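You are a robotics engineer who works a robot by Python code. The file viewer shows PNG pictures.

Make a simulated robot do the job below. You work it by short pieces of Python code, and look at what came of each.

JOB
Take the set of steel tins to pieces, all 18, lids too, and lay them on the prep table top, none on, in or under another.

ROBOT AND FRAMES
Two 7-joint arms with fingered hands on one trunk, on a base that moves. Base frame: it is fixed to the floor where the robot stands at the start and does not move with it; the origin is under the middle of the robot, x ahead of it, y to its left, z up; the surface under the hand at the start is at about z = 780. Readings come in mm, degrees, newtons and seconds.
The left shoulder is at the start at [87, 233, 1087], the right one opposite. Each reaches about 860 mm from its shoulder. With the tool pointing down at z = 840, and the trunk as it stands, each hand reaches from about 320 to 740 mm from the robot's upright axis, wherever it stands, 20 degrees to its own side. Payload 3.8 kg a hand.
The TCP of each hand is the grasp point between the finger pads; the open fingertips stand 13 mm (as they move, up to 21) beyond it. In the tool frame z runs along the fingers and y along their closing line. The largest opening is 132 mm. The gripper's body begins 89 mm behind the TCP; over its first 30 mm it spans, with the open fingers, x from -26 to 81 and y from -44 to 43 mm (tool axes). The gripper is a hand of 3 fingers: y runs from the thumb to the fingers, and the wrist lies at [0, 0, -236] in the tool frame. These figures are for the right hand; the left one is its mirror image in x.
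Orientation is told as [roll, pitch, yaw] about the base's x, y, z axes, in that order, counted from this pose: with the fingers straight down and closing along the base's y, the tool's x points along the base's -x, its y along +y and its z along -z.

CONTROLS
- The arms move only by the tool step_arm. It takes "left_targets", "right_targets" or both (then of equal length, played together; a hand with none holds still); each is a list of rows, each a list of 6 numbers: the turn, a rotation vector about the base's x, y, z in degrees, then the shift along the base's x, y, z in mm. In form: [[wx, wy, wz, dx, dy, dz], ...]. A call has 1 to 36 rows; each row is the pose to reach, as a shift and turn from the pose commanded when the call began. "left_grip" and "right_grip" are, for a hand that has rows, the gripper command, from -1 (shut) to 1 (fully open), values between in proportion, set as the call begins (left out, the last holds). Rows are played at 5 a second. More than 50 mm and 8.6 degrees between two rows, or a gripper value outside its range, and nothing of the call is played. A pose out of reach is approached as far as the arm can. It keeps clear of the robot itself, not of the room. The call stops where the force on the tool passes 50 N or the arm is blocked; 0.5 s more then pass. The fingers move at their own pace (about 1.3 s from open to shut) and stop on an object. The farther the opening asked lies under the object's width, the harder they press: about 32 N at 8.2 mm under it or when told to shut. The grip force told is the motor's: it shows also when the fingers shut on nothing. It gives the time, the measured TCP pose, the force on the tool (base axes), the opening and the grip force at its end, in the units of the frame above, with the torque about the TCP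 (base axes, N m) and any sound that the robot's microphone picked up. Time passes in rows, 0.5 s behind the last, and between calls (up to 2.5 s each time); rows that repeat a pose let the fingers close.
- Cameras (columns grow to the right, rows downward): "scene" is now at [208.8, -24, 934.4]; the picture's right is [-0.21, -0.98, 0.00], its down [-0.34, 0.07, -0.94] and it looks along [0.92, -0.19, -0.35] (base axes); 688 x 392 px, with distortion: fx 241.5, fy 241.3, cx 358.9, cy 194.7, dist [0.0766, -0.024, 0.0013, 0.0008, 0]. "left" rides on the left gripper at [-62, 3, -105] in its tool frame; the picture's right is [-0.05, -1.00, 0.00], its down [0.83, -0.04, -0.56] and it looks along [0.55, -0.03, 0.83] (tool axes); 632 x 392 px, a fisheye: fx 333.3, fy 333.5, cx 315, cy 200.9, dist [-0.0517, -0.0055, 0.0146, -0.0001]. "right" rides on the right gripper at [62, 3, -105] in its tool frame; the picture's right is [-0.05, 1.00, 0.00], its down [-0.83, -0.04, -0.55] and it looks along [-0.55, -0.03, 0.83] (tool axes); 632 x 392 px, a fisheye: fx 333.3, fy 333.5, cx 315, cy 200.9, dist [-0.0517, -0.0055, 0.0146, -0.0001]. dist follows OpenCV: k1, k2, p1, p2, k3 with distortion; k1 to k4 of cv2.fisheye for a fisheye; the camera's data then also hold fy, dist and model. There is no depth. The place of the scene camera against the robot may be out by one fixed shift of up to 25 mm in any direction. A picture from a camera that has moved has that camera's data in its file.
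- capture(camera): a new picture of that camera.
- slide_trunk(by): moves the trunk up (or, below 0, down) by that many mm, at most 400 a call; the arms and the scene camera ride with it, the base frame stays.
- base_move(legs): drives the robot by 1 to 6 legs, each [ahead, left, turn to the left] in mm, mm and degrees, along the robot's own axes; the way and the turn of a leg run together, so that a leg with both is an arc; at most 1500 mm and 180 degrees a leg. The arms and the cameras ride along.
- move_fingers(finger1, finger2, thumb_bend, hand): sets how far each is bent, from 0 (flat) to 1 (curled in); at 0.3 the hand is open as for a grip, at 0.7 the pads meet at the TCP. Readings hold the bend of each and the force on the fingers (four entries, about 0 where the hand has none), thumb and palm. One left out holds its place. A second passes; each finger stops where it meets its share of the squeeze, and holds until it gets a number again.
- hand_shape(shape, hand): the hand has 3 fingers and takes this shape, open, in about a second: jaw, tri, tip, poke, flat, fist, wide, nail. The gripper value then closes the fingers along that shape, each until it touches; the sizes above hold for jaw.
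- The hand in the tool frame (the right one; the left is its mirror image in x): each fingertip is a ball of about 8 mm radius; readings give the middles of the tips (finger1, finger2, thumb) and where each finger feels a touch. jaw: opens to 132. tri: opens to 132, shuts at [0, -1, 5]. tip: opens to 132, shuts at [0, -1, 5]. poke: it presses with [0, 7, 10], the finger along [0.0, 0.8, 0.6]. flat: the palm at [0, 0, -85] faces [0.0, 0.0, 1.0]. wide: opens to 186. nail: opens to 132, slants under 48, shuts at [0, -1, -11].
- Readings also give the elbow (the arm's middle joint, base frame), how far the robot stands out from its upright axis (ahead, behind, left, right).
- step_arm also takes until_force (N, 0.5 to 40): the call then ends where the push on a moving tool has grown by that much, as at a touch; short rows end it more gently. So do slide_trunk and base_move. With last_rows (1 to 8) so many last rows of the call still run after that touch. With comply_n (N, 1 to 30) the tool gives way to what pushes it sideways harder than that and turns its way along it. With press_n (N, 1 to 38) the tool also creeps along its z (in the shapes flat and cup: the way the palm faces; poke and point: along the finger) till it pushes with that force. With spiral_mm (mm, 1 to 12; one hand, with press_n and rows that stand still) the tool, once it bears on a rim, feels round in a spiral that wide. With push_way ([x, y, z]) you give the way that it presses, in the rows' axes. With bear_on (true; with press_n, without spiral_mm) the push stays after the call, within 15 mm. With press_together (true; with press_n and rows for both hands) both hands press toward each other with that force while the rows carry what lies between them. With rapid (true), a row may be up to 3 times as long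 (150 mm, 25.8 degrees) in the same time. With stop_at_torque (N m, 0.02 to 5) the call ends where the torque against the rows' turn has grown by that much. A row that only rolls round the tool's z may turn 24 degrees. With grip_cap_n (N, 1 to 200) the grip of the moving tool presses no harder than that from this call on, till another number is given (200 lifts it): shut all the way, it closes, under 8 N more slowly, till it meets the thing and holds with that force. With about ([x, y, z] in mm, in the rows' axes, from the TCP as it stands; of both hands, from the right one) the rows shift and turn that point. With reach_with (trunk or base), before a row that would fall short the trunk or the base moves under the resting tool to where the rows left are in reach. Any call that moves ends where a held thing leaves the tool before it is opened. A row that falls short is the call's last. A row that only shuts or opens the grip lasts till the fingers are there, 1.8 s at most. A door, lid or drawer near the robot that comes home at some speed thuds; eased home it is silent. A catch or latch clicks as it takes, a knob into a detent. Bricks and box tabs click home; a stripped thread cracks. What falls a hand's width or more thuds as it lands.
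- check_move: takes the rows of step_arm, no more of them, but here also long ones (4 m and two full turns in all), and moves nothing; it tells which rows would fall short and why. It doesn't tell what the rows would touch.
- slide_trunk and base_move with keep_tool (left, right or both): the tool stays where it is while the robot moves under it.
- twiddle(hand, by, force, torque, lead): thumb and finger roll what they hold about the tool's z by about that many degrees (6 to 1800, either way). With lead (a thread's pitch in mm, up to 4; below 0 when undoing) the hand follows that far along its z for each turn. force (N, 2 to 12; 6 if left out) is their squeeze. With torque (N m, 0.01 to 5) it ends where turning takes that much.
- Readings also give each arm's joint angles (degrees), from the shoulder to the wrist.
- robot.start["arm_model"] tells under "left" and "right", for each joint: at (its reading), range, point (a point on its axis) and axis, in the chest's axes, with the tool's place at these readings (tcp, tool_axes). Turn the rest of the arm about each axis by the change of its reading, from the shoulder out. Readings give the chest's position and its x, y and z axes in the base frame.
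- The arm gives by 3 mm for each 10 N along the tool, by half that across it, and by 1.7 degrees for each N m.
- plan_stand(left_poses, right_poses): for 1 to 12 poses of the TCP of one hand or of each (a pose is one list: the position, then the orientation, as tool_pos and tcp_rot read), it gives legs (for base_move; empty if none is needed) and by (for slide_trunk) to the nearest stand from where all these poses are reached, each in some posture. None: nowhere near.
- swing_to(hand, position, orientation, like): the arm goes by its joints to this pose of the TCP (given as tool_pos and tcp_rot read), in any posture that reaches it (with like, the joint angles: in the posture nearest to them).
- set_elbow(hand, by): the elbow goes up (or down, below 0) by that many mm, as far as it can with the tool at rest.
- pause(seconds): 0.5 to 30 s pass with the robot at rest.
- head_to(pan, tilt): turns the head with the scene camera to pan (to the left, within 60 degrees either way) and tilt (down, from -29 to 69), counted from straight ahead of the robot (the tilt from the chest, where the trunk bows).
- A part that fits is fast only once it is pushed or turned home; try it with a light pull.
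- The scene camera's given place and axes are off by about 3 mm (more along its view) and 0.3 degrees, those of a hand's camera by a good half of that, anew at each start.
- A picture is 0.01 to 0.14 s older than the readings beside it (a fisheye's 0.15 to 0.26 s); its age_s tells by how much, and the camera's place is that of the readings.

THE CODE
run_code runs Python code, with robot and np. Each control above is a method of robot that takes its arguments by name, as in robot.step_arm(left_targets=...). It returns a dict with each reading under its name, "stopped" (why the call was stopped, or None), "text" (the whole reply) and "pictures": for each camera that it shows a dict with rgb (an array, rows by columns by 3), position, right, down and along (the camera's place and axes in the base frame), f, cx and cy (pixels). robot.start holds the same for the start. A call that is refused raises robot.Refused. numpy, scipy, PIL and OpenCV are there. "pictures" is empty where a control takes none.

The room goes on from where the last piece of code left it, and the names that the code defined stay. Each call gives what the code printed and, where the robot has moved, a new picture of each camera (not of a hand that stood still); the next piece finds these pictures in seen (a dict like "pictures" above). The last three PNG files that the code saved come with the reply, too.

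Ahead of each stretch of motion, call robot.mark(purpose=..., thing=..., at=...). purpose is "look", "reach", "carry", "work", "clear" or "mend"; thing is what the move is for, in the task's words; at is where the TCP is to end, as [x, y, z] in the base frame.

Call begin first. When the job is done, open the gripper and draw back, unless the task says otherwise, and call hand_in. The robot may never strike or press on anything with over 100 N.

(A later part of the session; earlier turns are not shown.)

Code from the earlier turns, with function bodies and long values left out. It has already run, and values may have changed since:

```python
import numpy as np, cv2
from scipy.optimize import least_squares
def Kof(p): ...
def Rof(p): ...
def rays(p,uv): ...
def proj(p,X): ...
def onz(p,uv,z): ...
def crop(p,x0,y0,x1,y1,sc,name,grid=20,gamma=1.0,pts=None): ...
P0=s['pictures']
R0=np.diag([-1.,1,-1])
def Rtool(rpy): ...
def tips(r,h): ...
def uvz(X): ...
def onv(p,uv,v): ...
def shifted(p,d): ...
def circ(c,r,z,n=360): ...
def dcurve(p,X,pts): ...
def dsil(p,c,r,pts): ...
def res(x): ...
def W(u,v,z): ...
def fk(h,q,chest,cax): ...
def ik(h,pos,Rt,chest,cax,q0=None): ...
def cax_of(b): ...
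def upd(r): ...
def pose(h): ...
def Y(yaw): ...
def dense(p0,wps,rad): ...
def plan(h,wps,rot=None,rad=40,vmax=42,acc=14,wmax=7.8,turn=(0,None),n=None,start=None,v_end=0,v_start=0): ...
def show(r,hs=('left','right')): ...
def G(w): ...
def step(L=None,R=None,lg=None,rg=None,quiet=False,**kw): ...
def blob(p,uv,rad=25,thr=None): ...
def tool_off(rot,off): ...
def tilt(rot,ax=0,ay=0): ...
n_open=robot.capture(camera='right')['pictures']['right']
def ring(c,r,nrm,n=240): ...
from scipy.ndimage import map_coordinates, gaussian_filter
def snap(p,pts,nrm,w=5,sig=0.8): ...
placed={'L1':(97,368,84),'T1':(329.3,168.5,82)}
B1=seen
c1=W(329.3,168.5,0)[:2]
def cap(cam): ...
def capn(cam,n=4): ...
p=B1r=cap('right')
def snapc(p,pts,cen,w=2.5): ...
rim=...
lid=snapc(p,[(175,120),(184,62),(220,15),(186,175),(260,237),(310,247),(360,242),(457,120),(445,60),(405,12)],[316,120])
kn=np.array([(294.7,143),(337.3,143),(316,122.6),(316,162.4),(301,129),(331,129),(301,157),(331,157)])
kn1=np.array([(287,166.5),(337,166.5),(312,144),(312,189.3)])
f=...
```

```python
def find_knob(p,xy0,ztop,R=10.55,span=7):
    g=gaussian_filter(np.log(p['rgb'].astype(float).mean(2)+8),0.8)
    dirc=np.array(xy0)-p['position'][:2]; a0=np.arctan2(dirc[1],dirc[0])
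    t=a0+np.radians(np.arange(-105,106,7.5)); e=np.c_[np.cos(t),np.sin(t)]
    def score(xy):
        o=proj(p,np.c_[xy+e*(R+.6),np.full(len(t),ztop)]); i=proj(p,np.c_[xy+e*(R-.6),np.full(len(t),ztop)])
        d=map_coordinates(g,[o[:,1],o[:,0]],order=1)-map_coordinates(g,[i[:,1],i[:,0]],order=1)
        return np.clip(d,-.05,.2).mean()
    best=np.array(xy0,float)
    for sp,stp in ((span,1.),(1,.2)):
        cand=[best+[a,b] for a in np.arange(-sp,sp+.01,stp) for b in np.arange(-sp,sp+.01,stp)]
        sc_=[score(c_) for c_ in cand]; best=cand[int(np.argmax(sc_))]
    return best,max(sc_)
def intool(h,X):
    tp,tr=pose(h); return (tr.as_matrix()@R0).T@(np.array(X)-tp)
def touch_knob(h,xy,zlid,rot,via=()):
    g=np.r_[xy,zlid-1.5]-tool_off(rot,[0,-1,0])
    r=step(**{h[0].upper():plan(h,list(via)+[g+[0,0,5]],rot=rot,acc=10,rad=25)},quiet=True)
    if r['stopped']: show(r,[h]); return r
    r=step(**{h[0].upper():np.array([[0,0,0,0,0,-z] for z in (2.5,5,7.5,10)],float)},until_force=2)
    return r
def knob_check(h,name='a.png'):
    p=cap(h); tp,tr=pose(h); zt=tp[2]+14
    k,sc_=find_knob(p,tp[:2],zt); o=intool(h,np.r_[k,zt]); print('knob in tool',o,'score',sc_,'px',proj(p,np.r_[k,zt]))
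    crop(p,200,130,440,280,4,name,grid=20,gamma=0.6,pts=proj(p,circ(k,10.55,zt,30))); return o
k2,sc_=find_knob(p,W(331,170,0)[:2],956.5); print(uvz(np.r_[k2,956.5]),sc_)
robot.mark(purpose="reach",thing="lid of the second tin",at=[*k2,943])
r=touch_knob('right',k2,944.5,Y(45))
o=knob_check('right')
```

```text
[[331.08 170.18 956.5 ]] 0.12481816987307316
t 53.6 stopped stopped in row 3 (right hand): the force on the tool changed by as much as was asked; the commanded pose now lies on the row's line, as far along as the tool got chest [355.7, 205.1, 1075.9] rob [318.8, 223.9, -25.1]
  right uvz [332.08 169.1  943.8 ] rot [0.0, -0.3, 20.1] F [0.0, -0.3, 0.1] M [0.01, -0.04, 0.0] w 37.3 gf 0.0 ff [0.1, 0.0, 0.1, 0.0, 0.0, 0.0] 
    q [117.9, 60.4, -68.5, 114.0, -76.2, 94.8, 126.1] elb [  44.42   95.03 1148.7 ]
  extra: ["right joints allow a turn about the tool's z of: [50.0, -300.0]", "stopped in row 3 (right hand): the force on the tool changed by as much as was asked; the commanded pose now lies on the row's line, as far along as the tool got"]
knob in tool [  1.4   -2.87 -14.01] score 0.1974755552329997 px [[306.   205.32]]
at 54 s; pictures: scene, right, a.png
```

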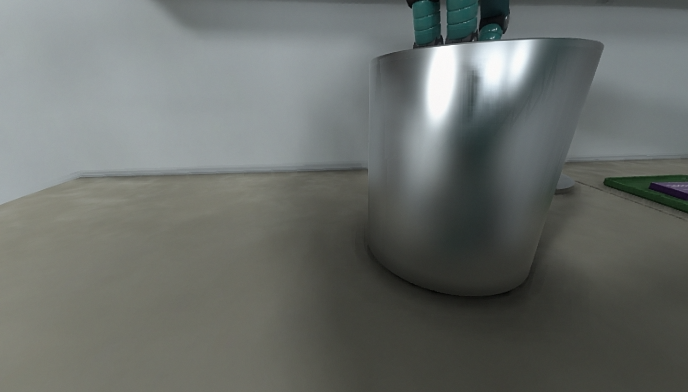

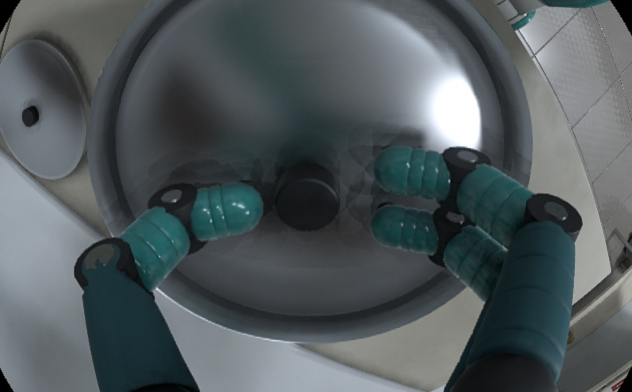

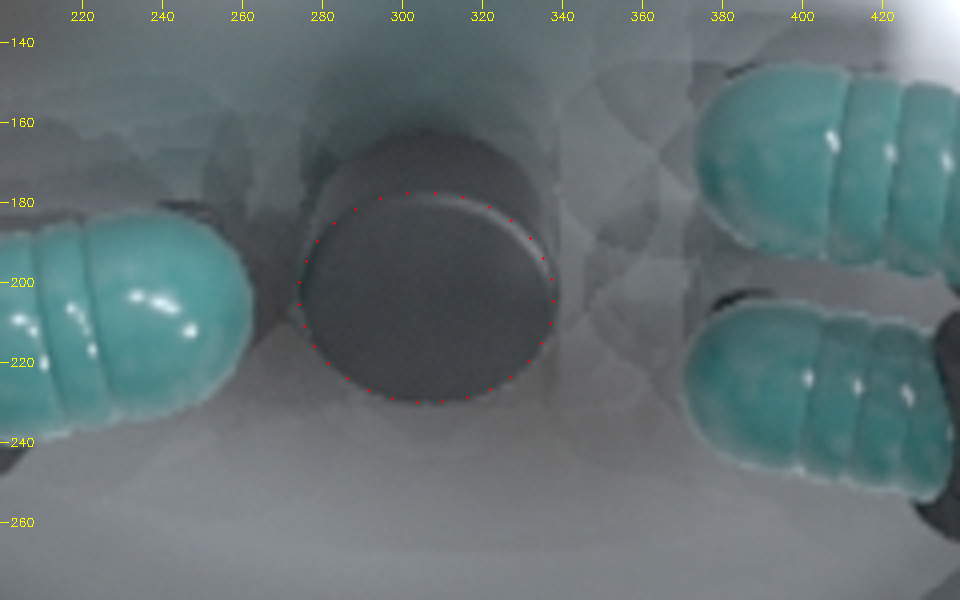

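```python
KREF={'right':np.array([1.0,0.0]),'left':np.array([-0.0,0.0])}
def shut_knob(h,o,capn=22):
    tp,tr=pose(h); d=tool_off(tr,[o[0]-KREF[h][0],o[1]-KREF[h][1],0]); 
    rows=np.array([[0,0,0,d[0]*f_,d[1]*f_,0] for f_ in (.6,1,1,1,1,1,1)])
    r=step(**{h[0].upper():rows,h[0]+'g':-1},press_n=3,grip_cap_n=capn); print(r[h+'_fingertips'],uvz(tips(r,h))[:,2]); return r
def pull(h,zs=(2,4,6,8,10,12,14,16,16,16),**kw):
    r=step(**{h[0].upper():np.array([[0,0,0,0,0,z] for z in zs],float)},**kw); print(r[h+'_fingertips']); return r
robot.mark(purpose="work",thing="lid of the second tin",at=[*k2,958])
r=shut_knob('right',o)
r=pull('right')
```

```text
t 55.5 stopped None chest [355.6, 205.1, 1075.9] rob [318.8, 223.9, -25.1]
  right uvz [330.98 169.83 943.6 ] rot [0.1, -0.2, 20.0] F [-0.3, -0.6, 2.8] M [0.13, 0.09, -0.01] w 12.8 gf 21.8 ff [9.9, 8.5, 0.0, 0.1, 17.4, 0.0] 
    q [117.6, 60.7, -68.4, 113.8, -76.3, 94.8, 125.5] elb [  42.4    92.11 1145.8 ]
  extra: ["right joints allow a turn about the tool's z of: [50.0, -300.0]"]
[[12.2, 13.6, -11.0], [-12.0, 13.3, -10.4], [0.3, -17.0, -11.8]] [954.58 954.07 955.37]
t 57.8 stopped None chest [355.8, 205.0, 1075.9] rob [318.8, 223.9, -25.1]
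  right uvz [329.52 170.95 958.6 ] rot [-0.1, -0.2, 20.0] F [0.0, -0.3, -1.5] M [-0.02, 0.02, 0.0] w 10.8 gf 22.3 ff [10.8, 11.2, 0.0, 0.0, 21.0, 0.0] 
    q [119.0, 60.8, -67.6, 112.9, -74.8, 96.3, 125.3] elb [  46.46   92.54 1152.3 ]
  extra: ["right joints allow a turn about the tool's z of: [50.0, -300.0]", 'heard: pop']
[[12.7, 13.6, -9.5], [-11.5, 13.0, -9.1], [0.4, -16.8, -11.8]]
at 58 s; pictures: scene, right
```

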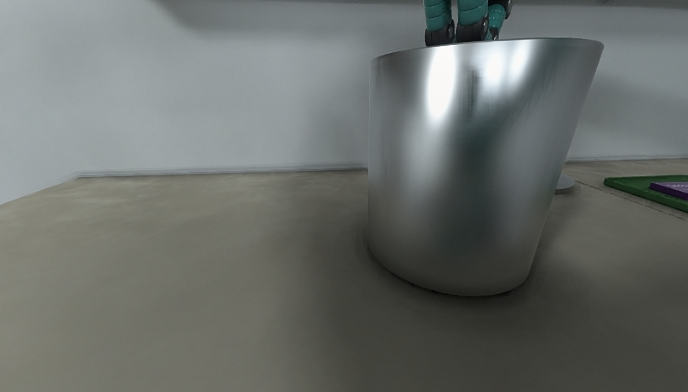

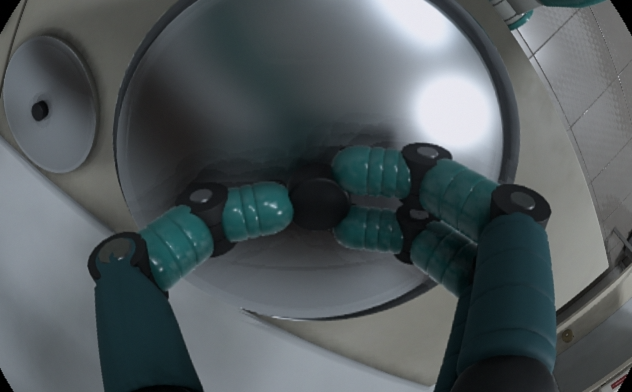

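```python
def A(h,rows): return {h[0].upper():rows}
def chk(h,rows):
    t=robot.check_move(**{h+'_targets':rows.tolist()})['text']; ok=t.startswith('every row')
    if not ok: print(t)
    return ok
def setdown(h,n=6,f=3):
    return step(**A(h,np.array([[0,0,0,0,0,-2.5*z] for z in range(1,n+1)],float)),until_force=f)
tp,tr=pose('right')
g=W(275,378,789)
rows=plan('right',[tp+[0,0,42],W(135,175,1000),W(140,180,850),W(175,335,838),g+[0,0,42],g+[0,0,6]],rot=Y(45),rad=[22,45,55,70,25],acc=14,vmax=45)
print(len(rows)); q=uvz(tp+rows[:,3:]); print(np.c_[q,np.hypot(q[:,0]-330,q[:,1]-170)-82-77.5].round(0).tolist())
if chk('right',rows):
    robot.mark(purpose="carry",thing="lid of the second tin",at=list(g))
    r=step(R=rows,grip_cap_n=16)
    if r['stopped'] is None: r=setdown('right')
```

```text
22
[[330.0, 171.0, 966.0, -158.0], [329.0, 171.0, 986.0, -158.0], [319.0, 171.0, 999.0, -148.0], [294.0, 172.0, 1000.0, -123.0], [255.0, 172.0, 1000.0, -85.0], [210.0, 173.0, 1000.0, -40.0], [173.0, 174.0, 1000.0, -2.0], [149.0, 175.0, 991.0, 22.0], [137.0, 176.0, 969.0, 33.0], [137.0, 177.0, 934.0, 33.0], [139.0, 179.0, 896.0, 32.0], [141.0, 188.0, 869.0, 30.0], [146.0, 208.0, 852.0, 28.0], [153.0, 240.0, 845.0, 30.0], [163.0, 281.0, 842.0, 41.0], [179.0, 317.0, 839.0, 51.0], [201.0, 342.0, 836.0, 55.0], [231.0, 359.0, 834.0, 54.0], [258.0, 371.0, 832.0, 54.0], [272.0, 377.0, 821.0, 55.0], [275.0, 378.0, 802.0, 56.0], [275.0, 378.0, 795.0, 56.0]]
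t 62.7 stopped None chest [356.7, 206.8, 1076.6] rob [318.8, 223.9, -25.1]
  right uvz [274.07 378.1  794.9 ] rot [0.0, 0.4, 19.7] F [0.0, -0.2, -1.4] M [0.04, 0.0, 0.02] w 12.1 gf 15.8 ff [8.8, 8.0, 0.0, 0.0, 19.4, 0.1] 
    q [105.2, 42.6, -73.7, 58.5, -92.1, 85.7, 83.8] elb [ 116.29  127.06 1054.7 ]
  extra: ["right joints allow a turn about the tool's z of: [90.0, -250.0]"]
t 64.2 stopped stopped in row 5 (right hand): the force on the tool changed by as much as was asked; the commanded pose now lies on the row's line, as far along as the tool got chest [356.6, 206.8, 1076.6] rob [318.8, 223.9, -25.1]
  right uvz [274.4  379.05 787.7 ] rot [-0.1, 0.3, 19.6] F [-0.5, -0.3, -0.8] M [0.03, 0.02, 0.0] w 12.8 gf 16.7 ff [9.2, 8.6, 0.1, 0.2, 18.4, 0.1] 
    q [104.7, 42.3, -73.9, 58.1, -92.4, 85.1, 83.6] elb [ 114.09  130.62 1050.2 ]
  extra: ["right joints allow a turn about the tool's z of: [90.0, -250.0]", "stopped in row 5 (right hand): the force on the tool changed by as much as was asked; the commanded pose now lies on the row's line, as far along as the tool got"]
at 64 s; pictures: scene, right
```

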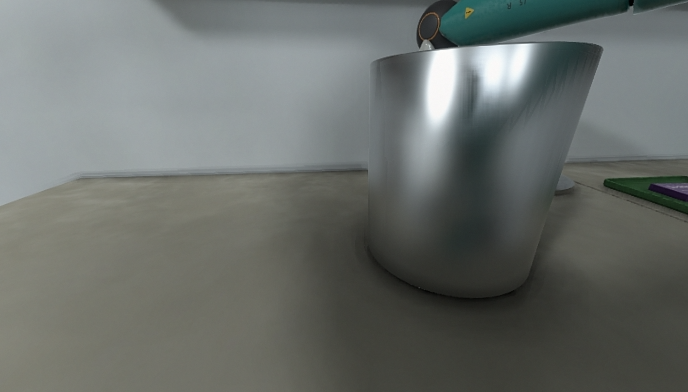

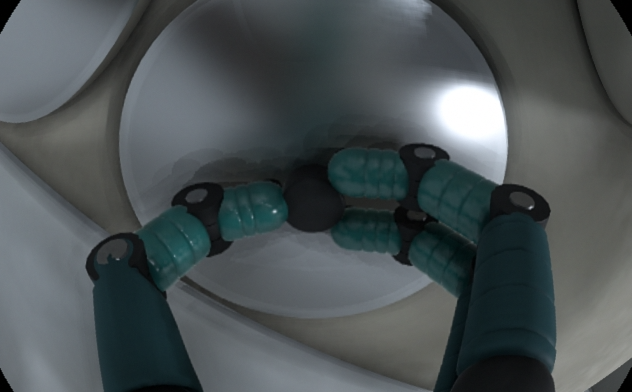

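```python
placed['L2']=(274.5,379,77.5)
robot.mark(purpose="clear",thing="lid of the second tin",at=list(W(274,379,788)))
r=step(R=np.zeros((1,6)),rg=G(36),quiet=True)
robot.mark(purpose="reach",thing="lid of the third tin",at=list(W(330,170,985)))
r=upd(robot.hand_shape(shape='nail',hand='left'))
Rw=plan('right',[W(272,376,838),W(160,310,850),W(125,190,865),W(120,140,930)],rot=Y(45),rad=[30,70,50],acc=14,vmax=40)
Lr=plan('left',[W(430,150,1020),W(330,170,985)],rot=Y(135),rad=60,acc=8,vmax=34,n=len(Rw))
print(len(Rw),len(Lr))
if chk('left',Lr) and chk('right',Rw):
    r=step(L=Lr,R=Rw,lg=G(36)); print(r['left_fingertips'])
p=B2=cap('left')
crop(p,120,0,510,300,3.3,'a.png',grid=20,gamma=0.65,pts=np.r_[proj(p,circ(c1,82,959.5,90))])
```

```text
15 15
t 68.0 stopped stopped in row 4 (right hand): the held thing left the tool; the commanded pose is now the measured one chest [356.9, 207.2, 1076.6] rob [318.9, 224.0, -25.1]
  left uvz [ 649.31  115.4  1056.6 ] rot [-0.1, 0.0, 109.8] F [0.1, 0.4, -0.2] M [0.02, 0.0, 0.0] w 77.1 gf 0.1 ff [0.0, 0.0, 0.0, 0.0, 0.0, 0.1] 
    q [145.9, 86.4, -86.2, 120.1, -56.4, 97.6, 110.9] elb [ 906.64  -22.25 1234.  ]
  right uvz [274.04 375.91 809.6 ] rot [-0.1, 0.4, 19.7] F [0.9, 0.3, 0.0] M [-0.02, 0.01, -0.01] w 31.5 gf 0.0 ff [0.0, 0.0, 0.1, 0.0, 0.0, 0.1] 
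    q [106.2, 43.7, -73.2, 59.8, -91.7, 87.2, 84.3] elb [ 109.18  125.52 1064.3 ]
  extra: ["left joints allow a turn about the tool's z of: [290.0, -60.0]", "right joints allow a turn about the tool's z of: [80.0, -250.0]", 'stopped in row 4 (right hand): the held thing left the tool; the commanded pose is now the measured one']
[[-11.8, 38.8, 0.1], [12.0, 38.7, 0.1], [-0.5, -51.4, 3.7]]
at 68 s; pictures: scene, right, left, a.png
```

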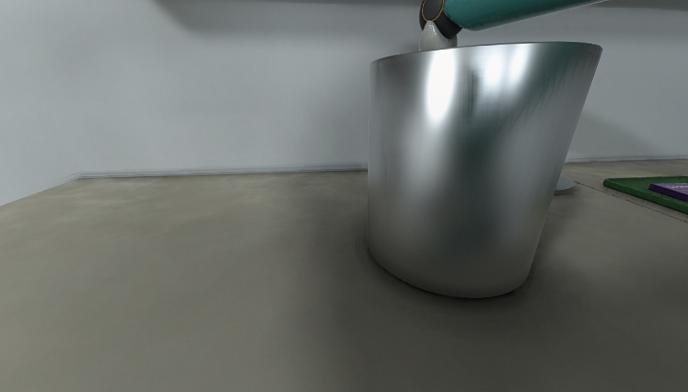

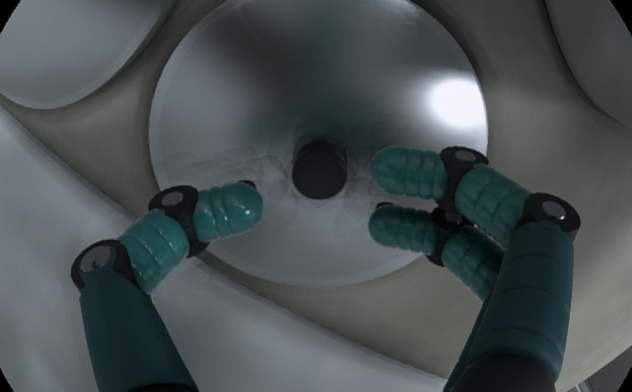

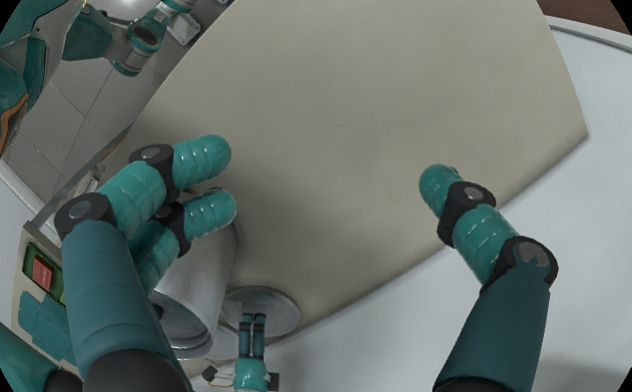

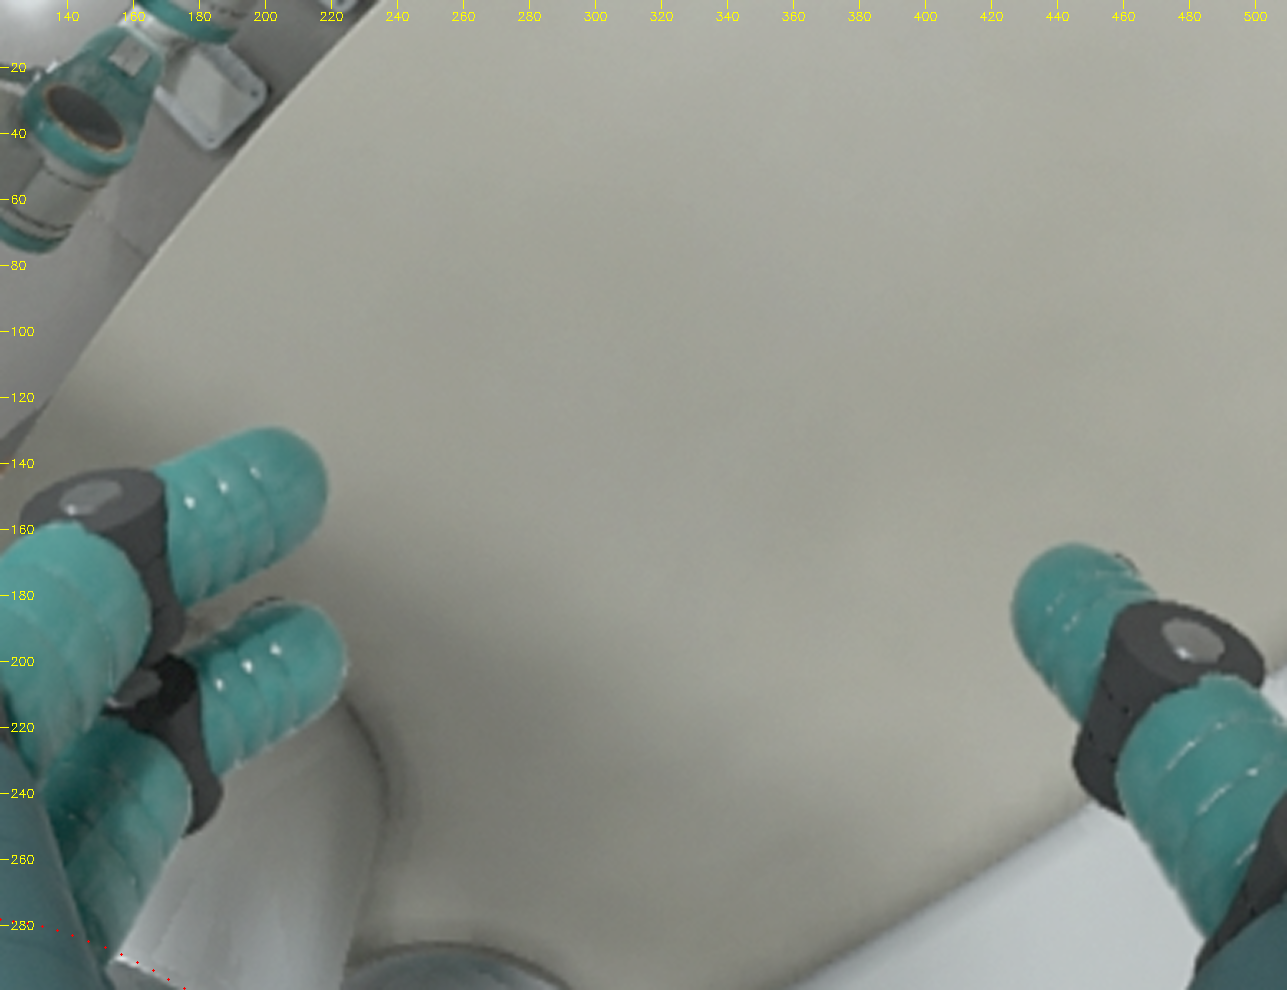

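```python
Rw=plan('right',[W(268,372,840),W(160,310,850),W(125,190,865),W(120,140,930)],rot=Y(45),rad=[25,70,50],acc=14,vmax=40)
Lr=plan('left',[W(430,150,1020),W(330,170,985)],rot=Y(135),rad=60,acc=8,vmax=34,n=len(Rw))
print(len(Rw),len(Lr))
if chk('left',Lr) and chk('right',Rw):
    r=step(L=Lr,R=Rw,lg=G(36),rg=G(36)); print(r['left_fingertips'])
p=B2=cap('left')
crop(p,120,0,510,300,3.3,'a.png',grid=20,gamma=0.65,pts=np.r_[proj(p,circ(c1,82,959.5,90))])
```

```text
14 15
t 72.2 stopped None chest [356.7, 206.8, 1076.5] rob [318.8, 223.9, -25.1]
  left uvz [329.53 172.39 986.2 ] rot [-0.1, -0.1, 109.8] F [0.3, 0.7, 0.1] M [0.01, -0.02, 0.0] w 36.7 gf 0.1 ff [0.0, 0.1, 0.0, 0.0, 0.1, 0.0] 
    q [143.0, 28.4, -88.7, 82.3, -61.6, 84.6, 126.5] elb [ 620.18  100.74 1235.5 ]
  right uvz [118.33 139.24 929.5 ] rot [-0.1, -0.2, 19.8] F [0.2, -0.1, -1.0] M [0.02, -0.01, 0.02] w 34.4 gf 0.0 ff [0.0, 0.0, 0.0, 0.1, 0.1, 0.1] 
    q [99.3, 98.2, -60.0, 124.0, -74.4, 90.7, 96.8] elb [ -97.07  -67.39 1156.1 ]
  extra: ["left joints allow a turn about the tool's z of: [300.0, -70.0]", "right joints allow a turn about the tool's z of: [70.0, -270.0]"]
[[-12.0, 25.9, -11.1], [12.1, 26.1, -10.8], [0.4, -26.8, -11.3]]
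at 72 s; pictures: scene, right, left, a.png
```

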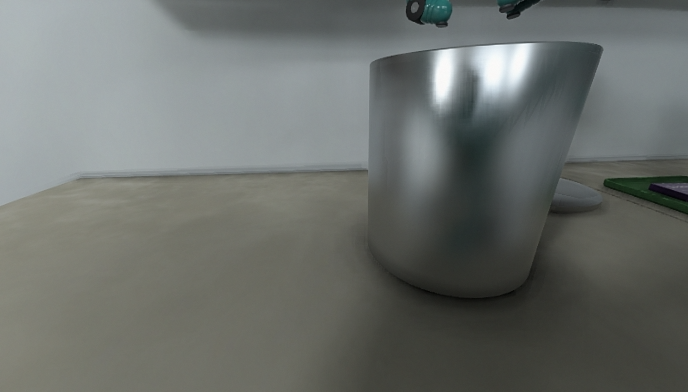

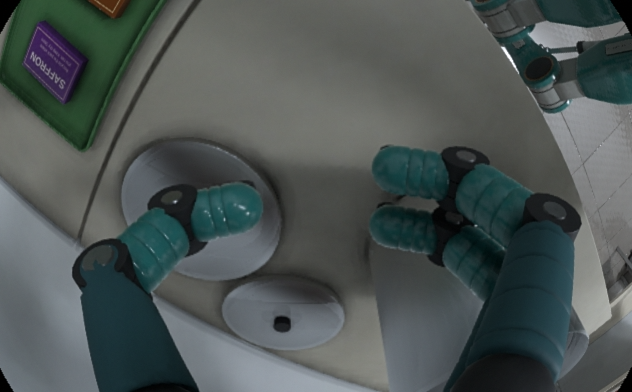

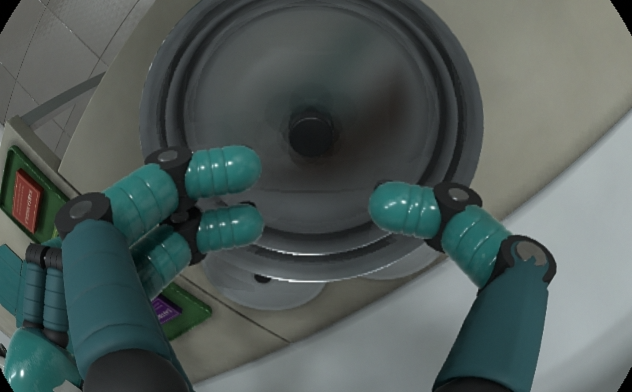

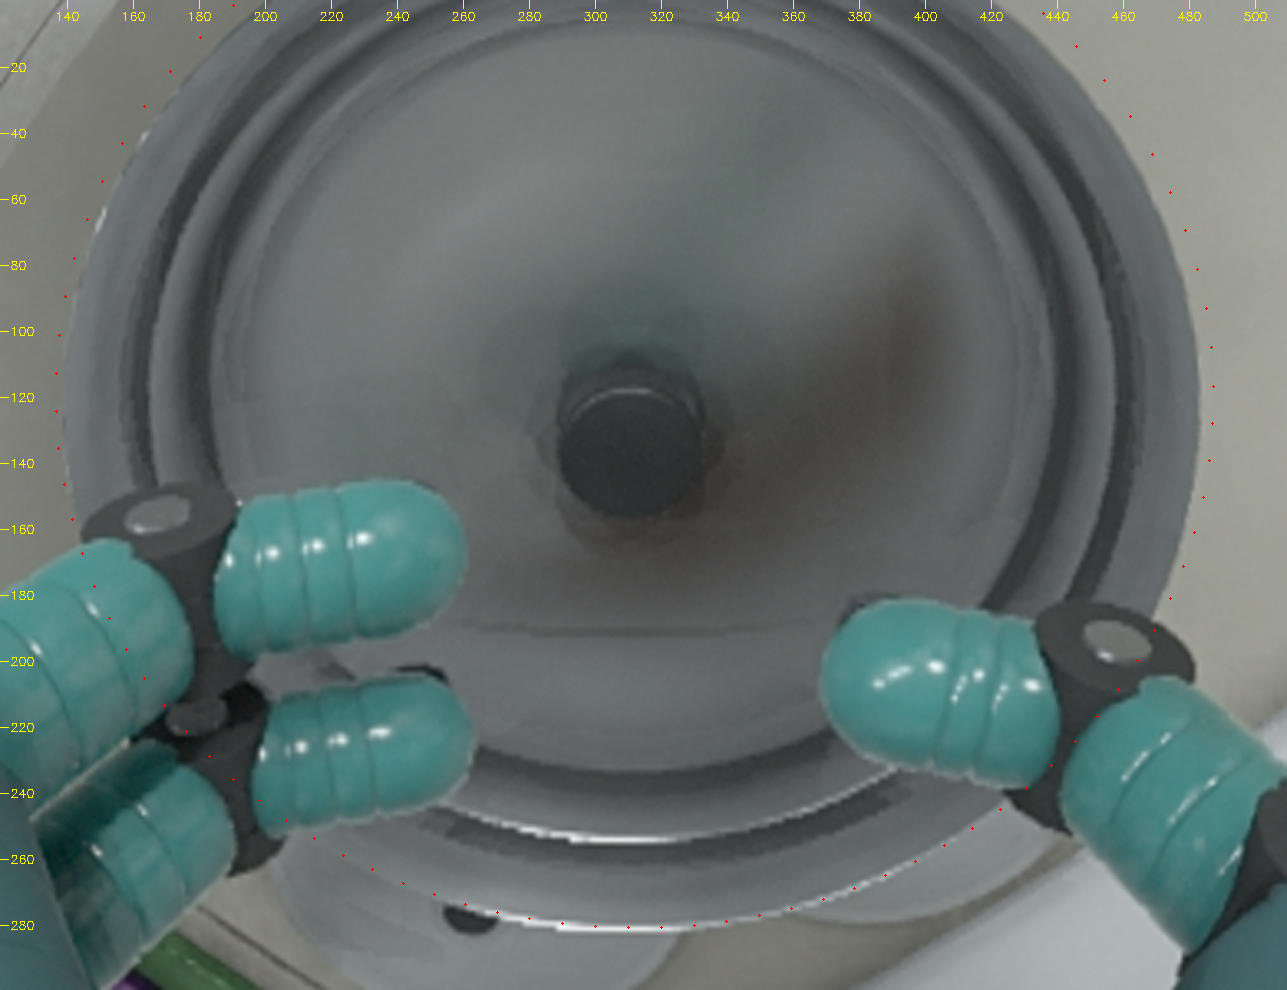

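```python
def fitc(p,pts,z,R=None,cen=None,w=2):
    pts=np.array(pts,float); q=snapc(p,pts,pts.mean(0) if cen is None else cen,w) if w else pts
    if R is None:
        f=least_squares(lambda x:dcurve(p,circ(x[:2],x[2],z),q),np.r_[onz(p,[pts.mean(0)],z)[0,:2],50],loss='soft_l1'); out=(f.x[:2],f.x[2],z)
    else:
        f=least_squares(lambda x:dcurve(p,circ(x[:2],R,x[2]),q),np.r_[onz(p,[pts.mean(0)],z)[0,:2],z],loss='soft_l1'); out=(f.x[:2],R,f.x[2])
    print('  uvz',uvz(np.r_[out[0],out[2]])[0],'R %.1f'%out[1],'res %.2f'%np.abs(f.fun).mean()); return out
print('rim1'); fitc(p,[(139,120),(150,65),(185,15),(310,281.5),(250,270),(380,269),(483,120),(470,60),(440,15)],959,R=82)
print('rim2'); fitc(p,[(164.5,120),(175,65),(210,20),(310,254.5),(260,246),(380,238),(458,120),(445,62),(400,10)],943,w=0)
print('lid3'); fitc(p,[(184,120),(196,62),(235,20),(310,233),(270,227),(365,223),(439,120),(425,62),(380,16)],928)
print('knob'); fitc(p,[(288.7,137),(332.3,137),(310.5,156.8),(310.5,116.5)],940,R=10.55,w=0)
k3,sc_=find_knob(p,W(330,170,0)[:2],940); print(uvz(np.r_[k3,940]),sc_)
```

```text
rim1
  uvz [326.81 170.39 957.14] R 82.0 res 0.62
rim2
  uvz [327.48 169.81 943.  ] R 74.3 res 0.35
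lid3
  uvz [327.03 170.68 928.  ] R 69.3 res 0.56
knob
  uvz [327.3  170.12 941.16] R 10.6 res 0.11
[[327.03 170.72 940.  ]] 0.14885666031274702
at 72 s; pictures: none, as the robot has not moved
```

```python
robot.mark(purpose="reach",thing="lid of the third tin",at=[*k3,927])
r=touch_knob('left',k3,928,Y(135))
o=knob_check('left')
```

```text
t 74.6 stopped stopped in row 3 (left hand): the force on the tool changed by as much as was asked; the commanded pose now lies on the row's line, as far along as the tool got chest [357.2, 205.9, 1075.7] rob [318.8, 223.9, -25.1]
  left uvz [326.3  169.26 929.4 ] rot [0.0, 0.0, 110.4] F [0.3, -0.5, 0.7] M [-0.01, 0.01, 0.01] w 36.9 gf 0.0 ff [0.2, 0.2, 0.1, 0.1, 0.0, 0.1] 
    q [139.9, 27.0, -92.6, 85.9, -64.6, 78.0, 129.4] elb [ 616.95  109.42 1218.5 ]
  extra: ["left joints allow a turn about the tool's z of: [300.0, -70.0]", "stopped in row 3 (left hand): the force on the tool changed by as much as was asked; the commanded pose now lies on the row's line, as far along as the tool got"]
knob in tool [ -3.26  -2.71 -14.  ] score 0.17872651109272594 px [[324.11 202.31]]
at 75 s; pictures: scene, left, a.png
```

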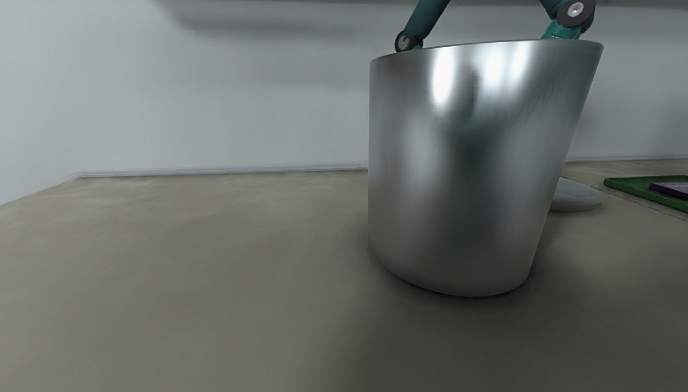

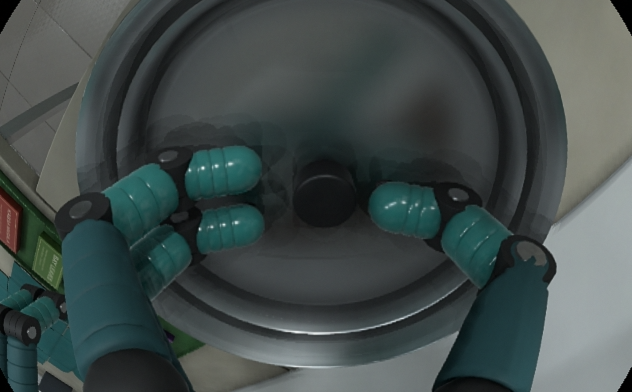

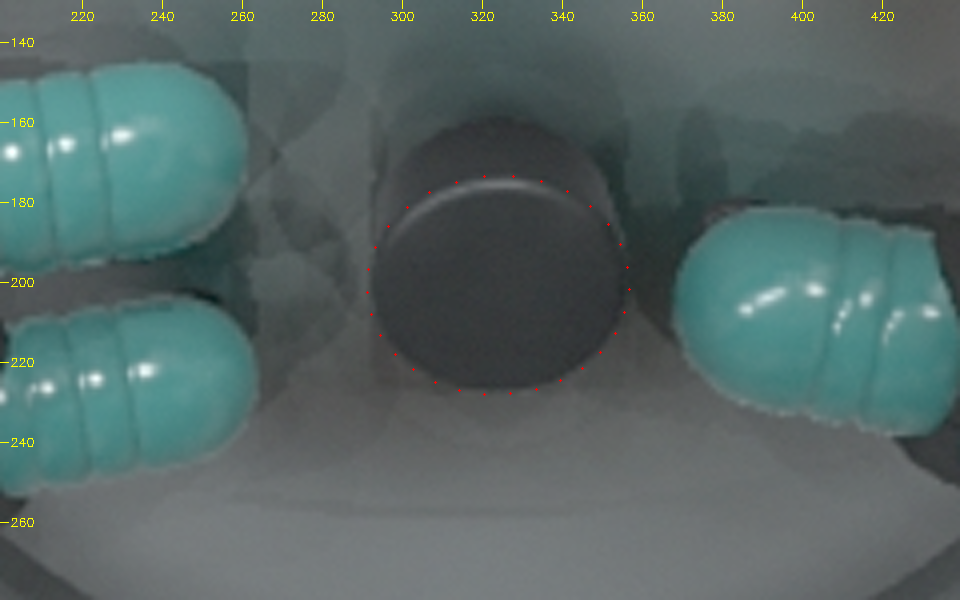

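```python
KREF['left']=np.array([-2.0,-0.5])
robot.mark(purpose="work",thing="lid of the third tin",at=[*k3,944])
r=shut_knob('left',o)
r=pull('left')
```

```text
t 76.3 stopped None chest [357.0, 206.1, 1075.8] rob [318.8, 224.0, -25.1]
  left uvz [328.8  169.64 927.7 ] rot [0.1, 0.0, 110.4] F [0.2, 0.3, 1.9] M [-0.07, 0.13, 0.02] w 12.3 gf 21.8 ff [10.3, 10.0, 0.0, 0.1, 19.9, 0.1] 
    q [139.7, 27.4, -92.6, 86.4, -64.7, 77.7, 129.4] elb [ 619.51  113.74 1215.8 ]
  extra: ["left joints allow a turn about the tool's z of: [300.0, -70.0]"]
[[-12.2, 12.4, -10.9], [12.2, 12.7, -10.7], [0.3, -17.8, -11.5]] [938.62 938.42 939.17]
t 78.4 stopped None chest [357.2, 205.9, 1075.7] rob [318.8, 223.9, -25.1]
  left uvz [329.45 170.33 943.3 ] rot [-0.1, 0.0, 110.4] F [-0.8, 0.2, -1.4] M [-0.01, -0.01, -0.01] w 10.1 gf 22.1 ff [11.2, 11.4, 0.1, 0.1, 21.9, 0.0] 
    q [140.8, 27.6, -91.8, 85.4, -63.7, 79.4, 128.8] elb [ 620.63  110.46 1219.  ]
  extra: ["left joints allow a turn about the tool's z of: [300.0, -70.0]", 'heard: pop']
[[-12.9, 11.7, -9.7], [12.5, 11.8, -10.3], [0.2, -16.7, -12.4]]
at 78 s; pictures: scene, left
```

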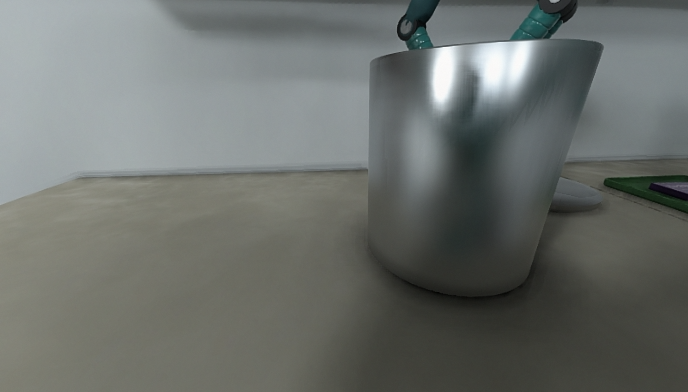

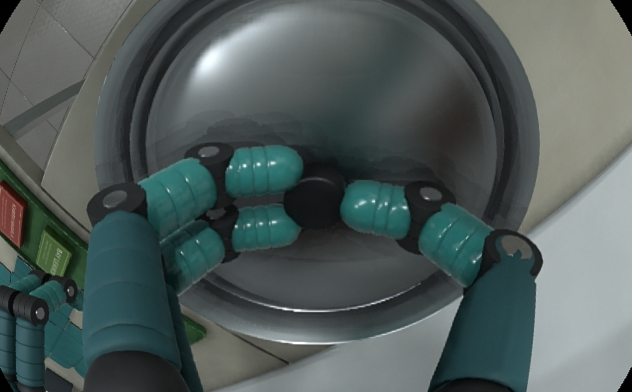

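```python
tp,tr=pose('left')
g=W(440,370,789)
rows=plan('left',[tp+[0,0,55],W(520,175,998),W(520,185,850),W(490,320,838),g+[0,0,42],g+[0,0,6]],rot=Y(135),rad=[22,45,55,60,25],acc=14,vmax=45)
print(len(rows)); q=uvz(tp+rows[:,3:]); print(np.c_[q,np.hypot(q[:,0]-330,q[:,1]-170)-82-70].round(0).tolist())
if chk('left',rows):
    robot.mark(purpose="carry",thing="lid of the third tin",at=list(g))
    r=step(L=rows,grip_cap_n=16)
    if r['stopped'] is None: r=setdown('left')
```

```text
21
[[329.0, 170.0, 950.0, -151.0], [329.0, 170.0, 971.0, -151.0], [334.0, 170.0, 991.0, -148.0], [350.0, 171.0, 998.0, -132.0], [381.0, 172.0, 998.0, -101.0], [424.0, 173.0, 998.0, -58.0], [467.0, 174.0, 998.0, -15.0], [497.0, 175.0, 994.0, 15.0], [514.0, 176.0, 979.0, 33.0], [520.0, 178.0, 952.0, 38.0], [520.0, 181.0, 914.0, 38.0], [519.0, 185.0, 883.0, 38.0], [517.0, 199.0, 861.0, 37.0], [511.0, 224.0, 848.0, 37.0], [504.0, 257.0, 844.0, 42.0], [492.0, 299.0, 840.0, 55.0], [473.0, 336.0, 836.0, 67.0], [453.0, 357.0, 832.0, 72.0], [442.0, 368.0, 821.0, 75.0], [440.0, 370.0, 802.0, 76.0], [440.0, 370.0, 795.0, 76.0]]
t 83.1 stopped None chest [357.2, 205.9, 1076.0] rob [318.8, 223.9, -25.1]
  left uvz [439.66 369.29 795.3 ] rot [0.0, -0.2, 109.9] F [0.0, -0.4, -0.2] M [-0.02, 0.0, 0.02] w 10.5 gf 16.1 ff [8.1, 8.6, 0.1, 0.0, 18.6, 0.0] 
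    q [118.6, 22.5, -96.0, 43.0, -72.7, 77.6, 88.7] elb [ 619.05  138.78 1086.5 ]
  extra: ["left joints allow a turn about the tool's z of: [260.0, -80.0]"]
t 84.5 stopped stopped in row 5 (left hand): the force on the tool changed by as much as was asked; the commanded pose now lies on the row's line, as far along as the tool got chest [357.1, 206.0, 1076.0] rob [318.8, 223.9, -25.1]
  left uvz [439.18 368.96 788.7 ] rot [0.0, -0.2, 109.9] F [-0.3, 0.3, 0.2] M [-0.01, 0.01, 0.01] w 11.1 gf 16.3 ff [8.7, 9.8, 0.0, 0.0, 21.2, 0.1] 
    q [118.0, 22.2, -96.1, 42.4, -72.9, 77.1, 88.5] elb [ 620.56  137.52 1084.7 ]
  extra: ["left joints allow a turn about the tool's z of: [260.0, -80.0]", "stopped in row 5 (left hand): the force on the tool changed by as much as was asked; the commanded pose now lies on the row's line, as far along as the tool got"]
at 84 s; pictures: scene, left
```

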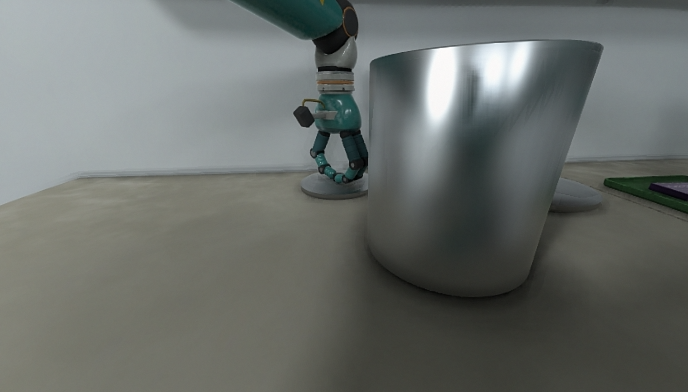

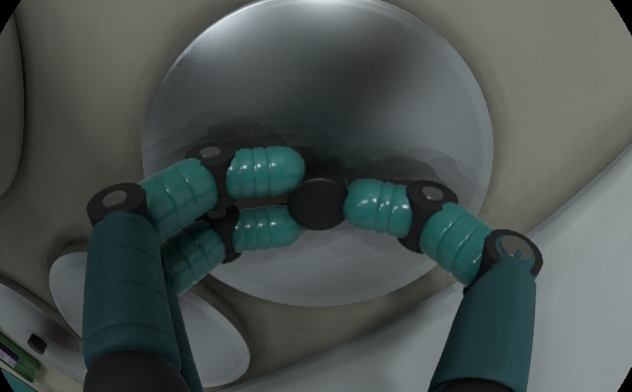

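```python
placed['L3']=(439.5,369,70)
camR=dict(B1r); camR['position']=np.array([62,3,-105.]); 
Rt_=Rtool([-0.1,-0.2,20.1]); 
for k in ('right','down','along'): camR[k]=Rt_.T@np.array(B1r[k])
def onx(uv,x): d=rays(camR,uv); return camR['position']+d*((x-62)/d[:,0])[:,None]
print('nail36 finger joints',onx([(466,157),(551,208)],21.5),'thumb',onx([(171,196),(98,258)],10.5))
print('nail shut finger',onx([(425,152),(520,200)],21.5),'thumb',onx([(202,195),(117,248)],10.5))
print('jaw49 finger',onx([(457,146),(527,201)],21.5),'thumb',onx([(191,192),(115,248)],10.5))
print('jaw132 finger',onx([(521,152),(546,207)],21.5),'thumb',onx([(119,197),(109,251)],10.5))
p=cap('scene'); crop(p,270,0,400,205,5,'a.png',grid=10,gamma=0.7)
crop(P0['right'],440,110,600,300,5,'b.png',grid=10,gamma=0.7)
```

```text
nail36 finger joints [[ 21.5   44.74 -24.77]
 [ 21.5   58.83 -52.  ]] thumb [[ 10.5  -46.35 -20.82]
 [ 10.5  -59.8  -51.05]]
nail shut finger [[ 21.5   32.74 -21.25]
 [ 21.5   50.82 -47.8 ]] thumb [[ 10.5  -34.93 -21.3 ]
 [ 10.5  -54.83 -46.6 ]]
jaw49 finger [[ 21.5   44.83 -17.16]
 [ 21.5   52.78 -48.4 ]] thumb [[ 10.5  -39.53 -19.09]
 [ 10.5  -55.59 -46.62]]
jaw132 finger [[ 21.5   67.89 -20.99]
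 [ 21.5   57.41 -51.43]] thumb [[ 10.5  -69.35 -19.28]
 [ 10.5  -57.18 -47.97]]
at 84 s; pictures: a.png, b.png
```

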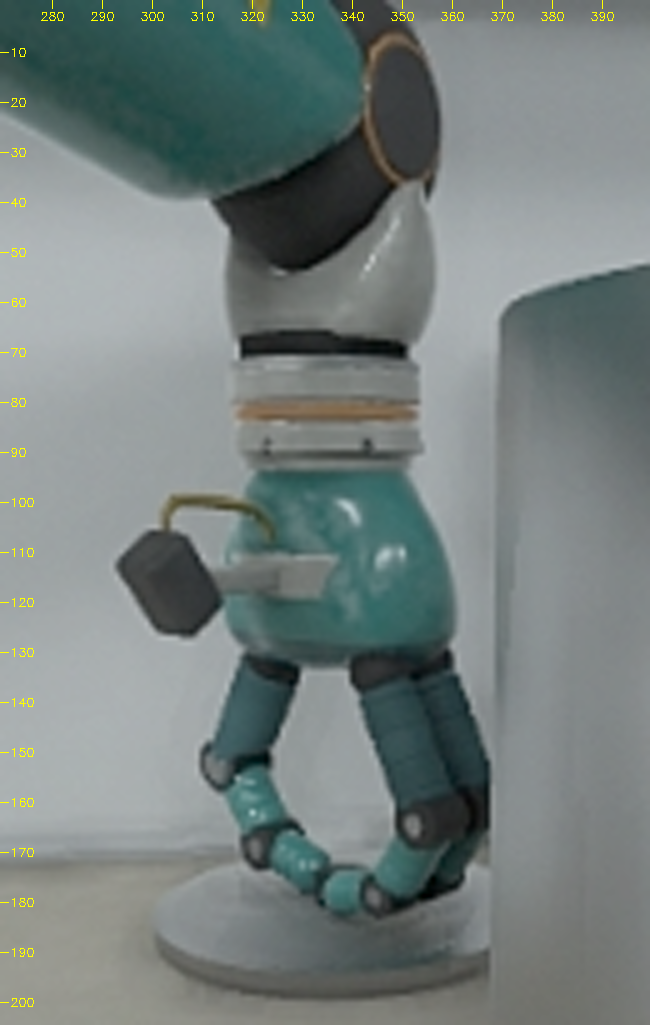

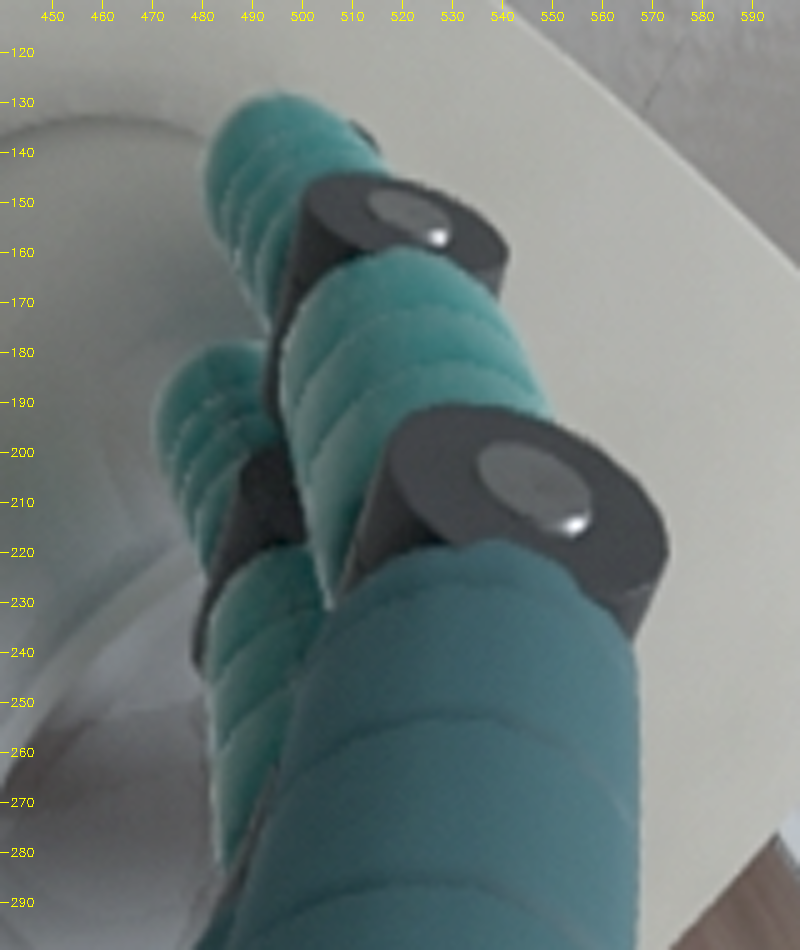

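```python
def withopen(rows,n=2): return np.r_[np.zeros((n,6)),rows]
robot.mark(purpose="clear",thing="lid of the third tin",at=list(W(442,366,840)))
r=step(L=np.zeros((1,6)),lg=G(36),quiet=True); print(r['left_fingertips'],r['left_finger forces'])
rows=plan('left',[W(442,366,840),W(495,200,860),W(480,170,1000),W(328,170,975)],rot=Y(135),rad=[30,70,70],acc=14,vmax=45)
q=uvz(pose('left')[0]+rows[:,3:]); print(np.c_[q,np.hypot(q[:,0]-330,q[:,1]-170)-82].round(0).tolist())
robot.mark(purpose="reach",thing="lid of the fourth tin",at=list(W(328,170,975)))
if chk('left',rows): r=step(L=rows,lg=G(34))
p=B3=cap('left')
crop(p,110,0,520,310,3.2,'a.png',grid=20,gamma=0.6)
```

```text
[[-12.2, 24.0, -11.0], [11.7, 23.9, -10.6], [0.3, -25.5, -11.4]] [0.1, 0.1, 0.1, 0.1, 0.0, 0.0]
[[440.0, 369.0, 795.0, 145.0], [441.0, 367.0, 815.0, 144.0], [445.0, 357.0, 835.0, 138.0], [452.0, 335.0, 844.0, 123.0], [463.0, 300.0, 848.0, 104.0], [475.0, 264.0, 852.0, 90.0], [482.0, 238.0, 859.0, 85.0], [487.0, 217.0, 871.0, 82.0], [489.0, 201.0, 890.0, 80.0], [489.0, 189.0, 913.0, 78.0], [486.0, 182.0, 942.0, 74.0], [478.0, 177.0, 965.0, 66.0], [464.0, 174.0, 980.0, 52.0], [445.0, 171.0, 989.0, 33.0], [420.0, 170.0, 990.0, 8.0], [387.0, 170.0, 985.0, -25.0], [354.0, 170.0, 979.0, -58.0], [335.0, 170.0, 976.0, -77.0], [328.0, 170.0, 975.0, -80.0]]
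t 90.7 stopped None chest [357.1, 206.0, 1076.1] rob [318.8, 224.0, -25.1]
  left uvz [328.92 170.13 973.9 ] rot [0.3, 0.1, 109.9] F [-0.3, 0.7, 0.0] M [0.02, 0.01, -0.01] w 34.1 gf 0.0 ff [0.1, 0.0, 0.0, 0.1, 0.0, 0.0] 
    q [142.1, 28.4, -88.8, 83.6, -62.3, 83.3, 127.4] elb [ 620.92  106.58 1232.  ]
  extra: ["left joints allow a turn about the tool's z of: [300.0, -70.0]"]
at 91 s; pictures: scene, left, a.png
```

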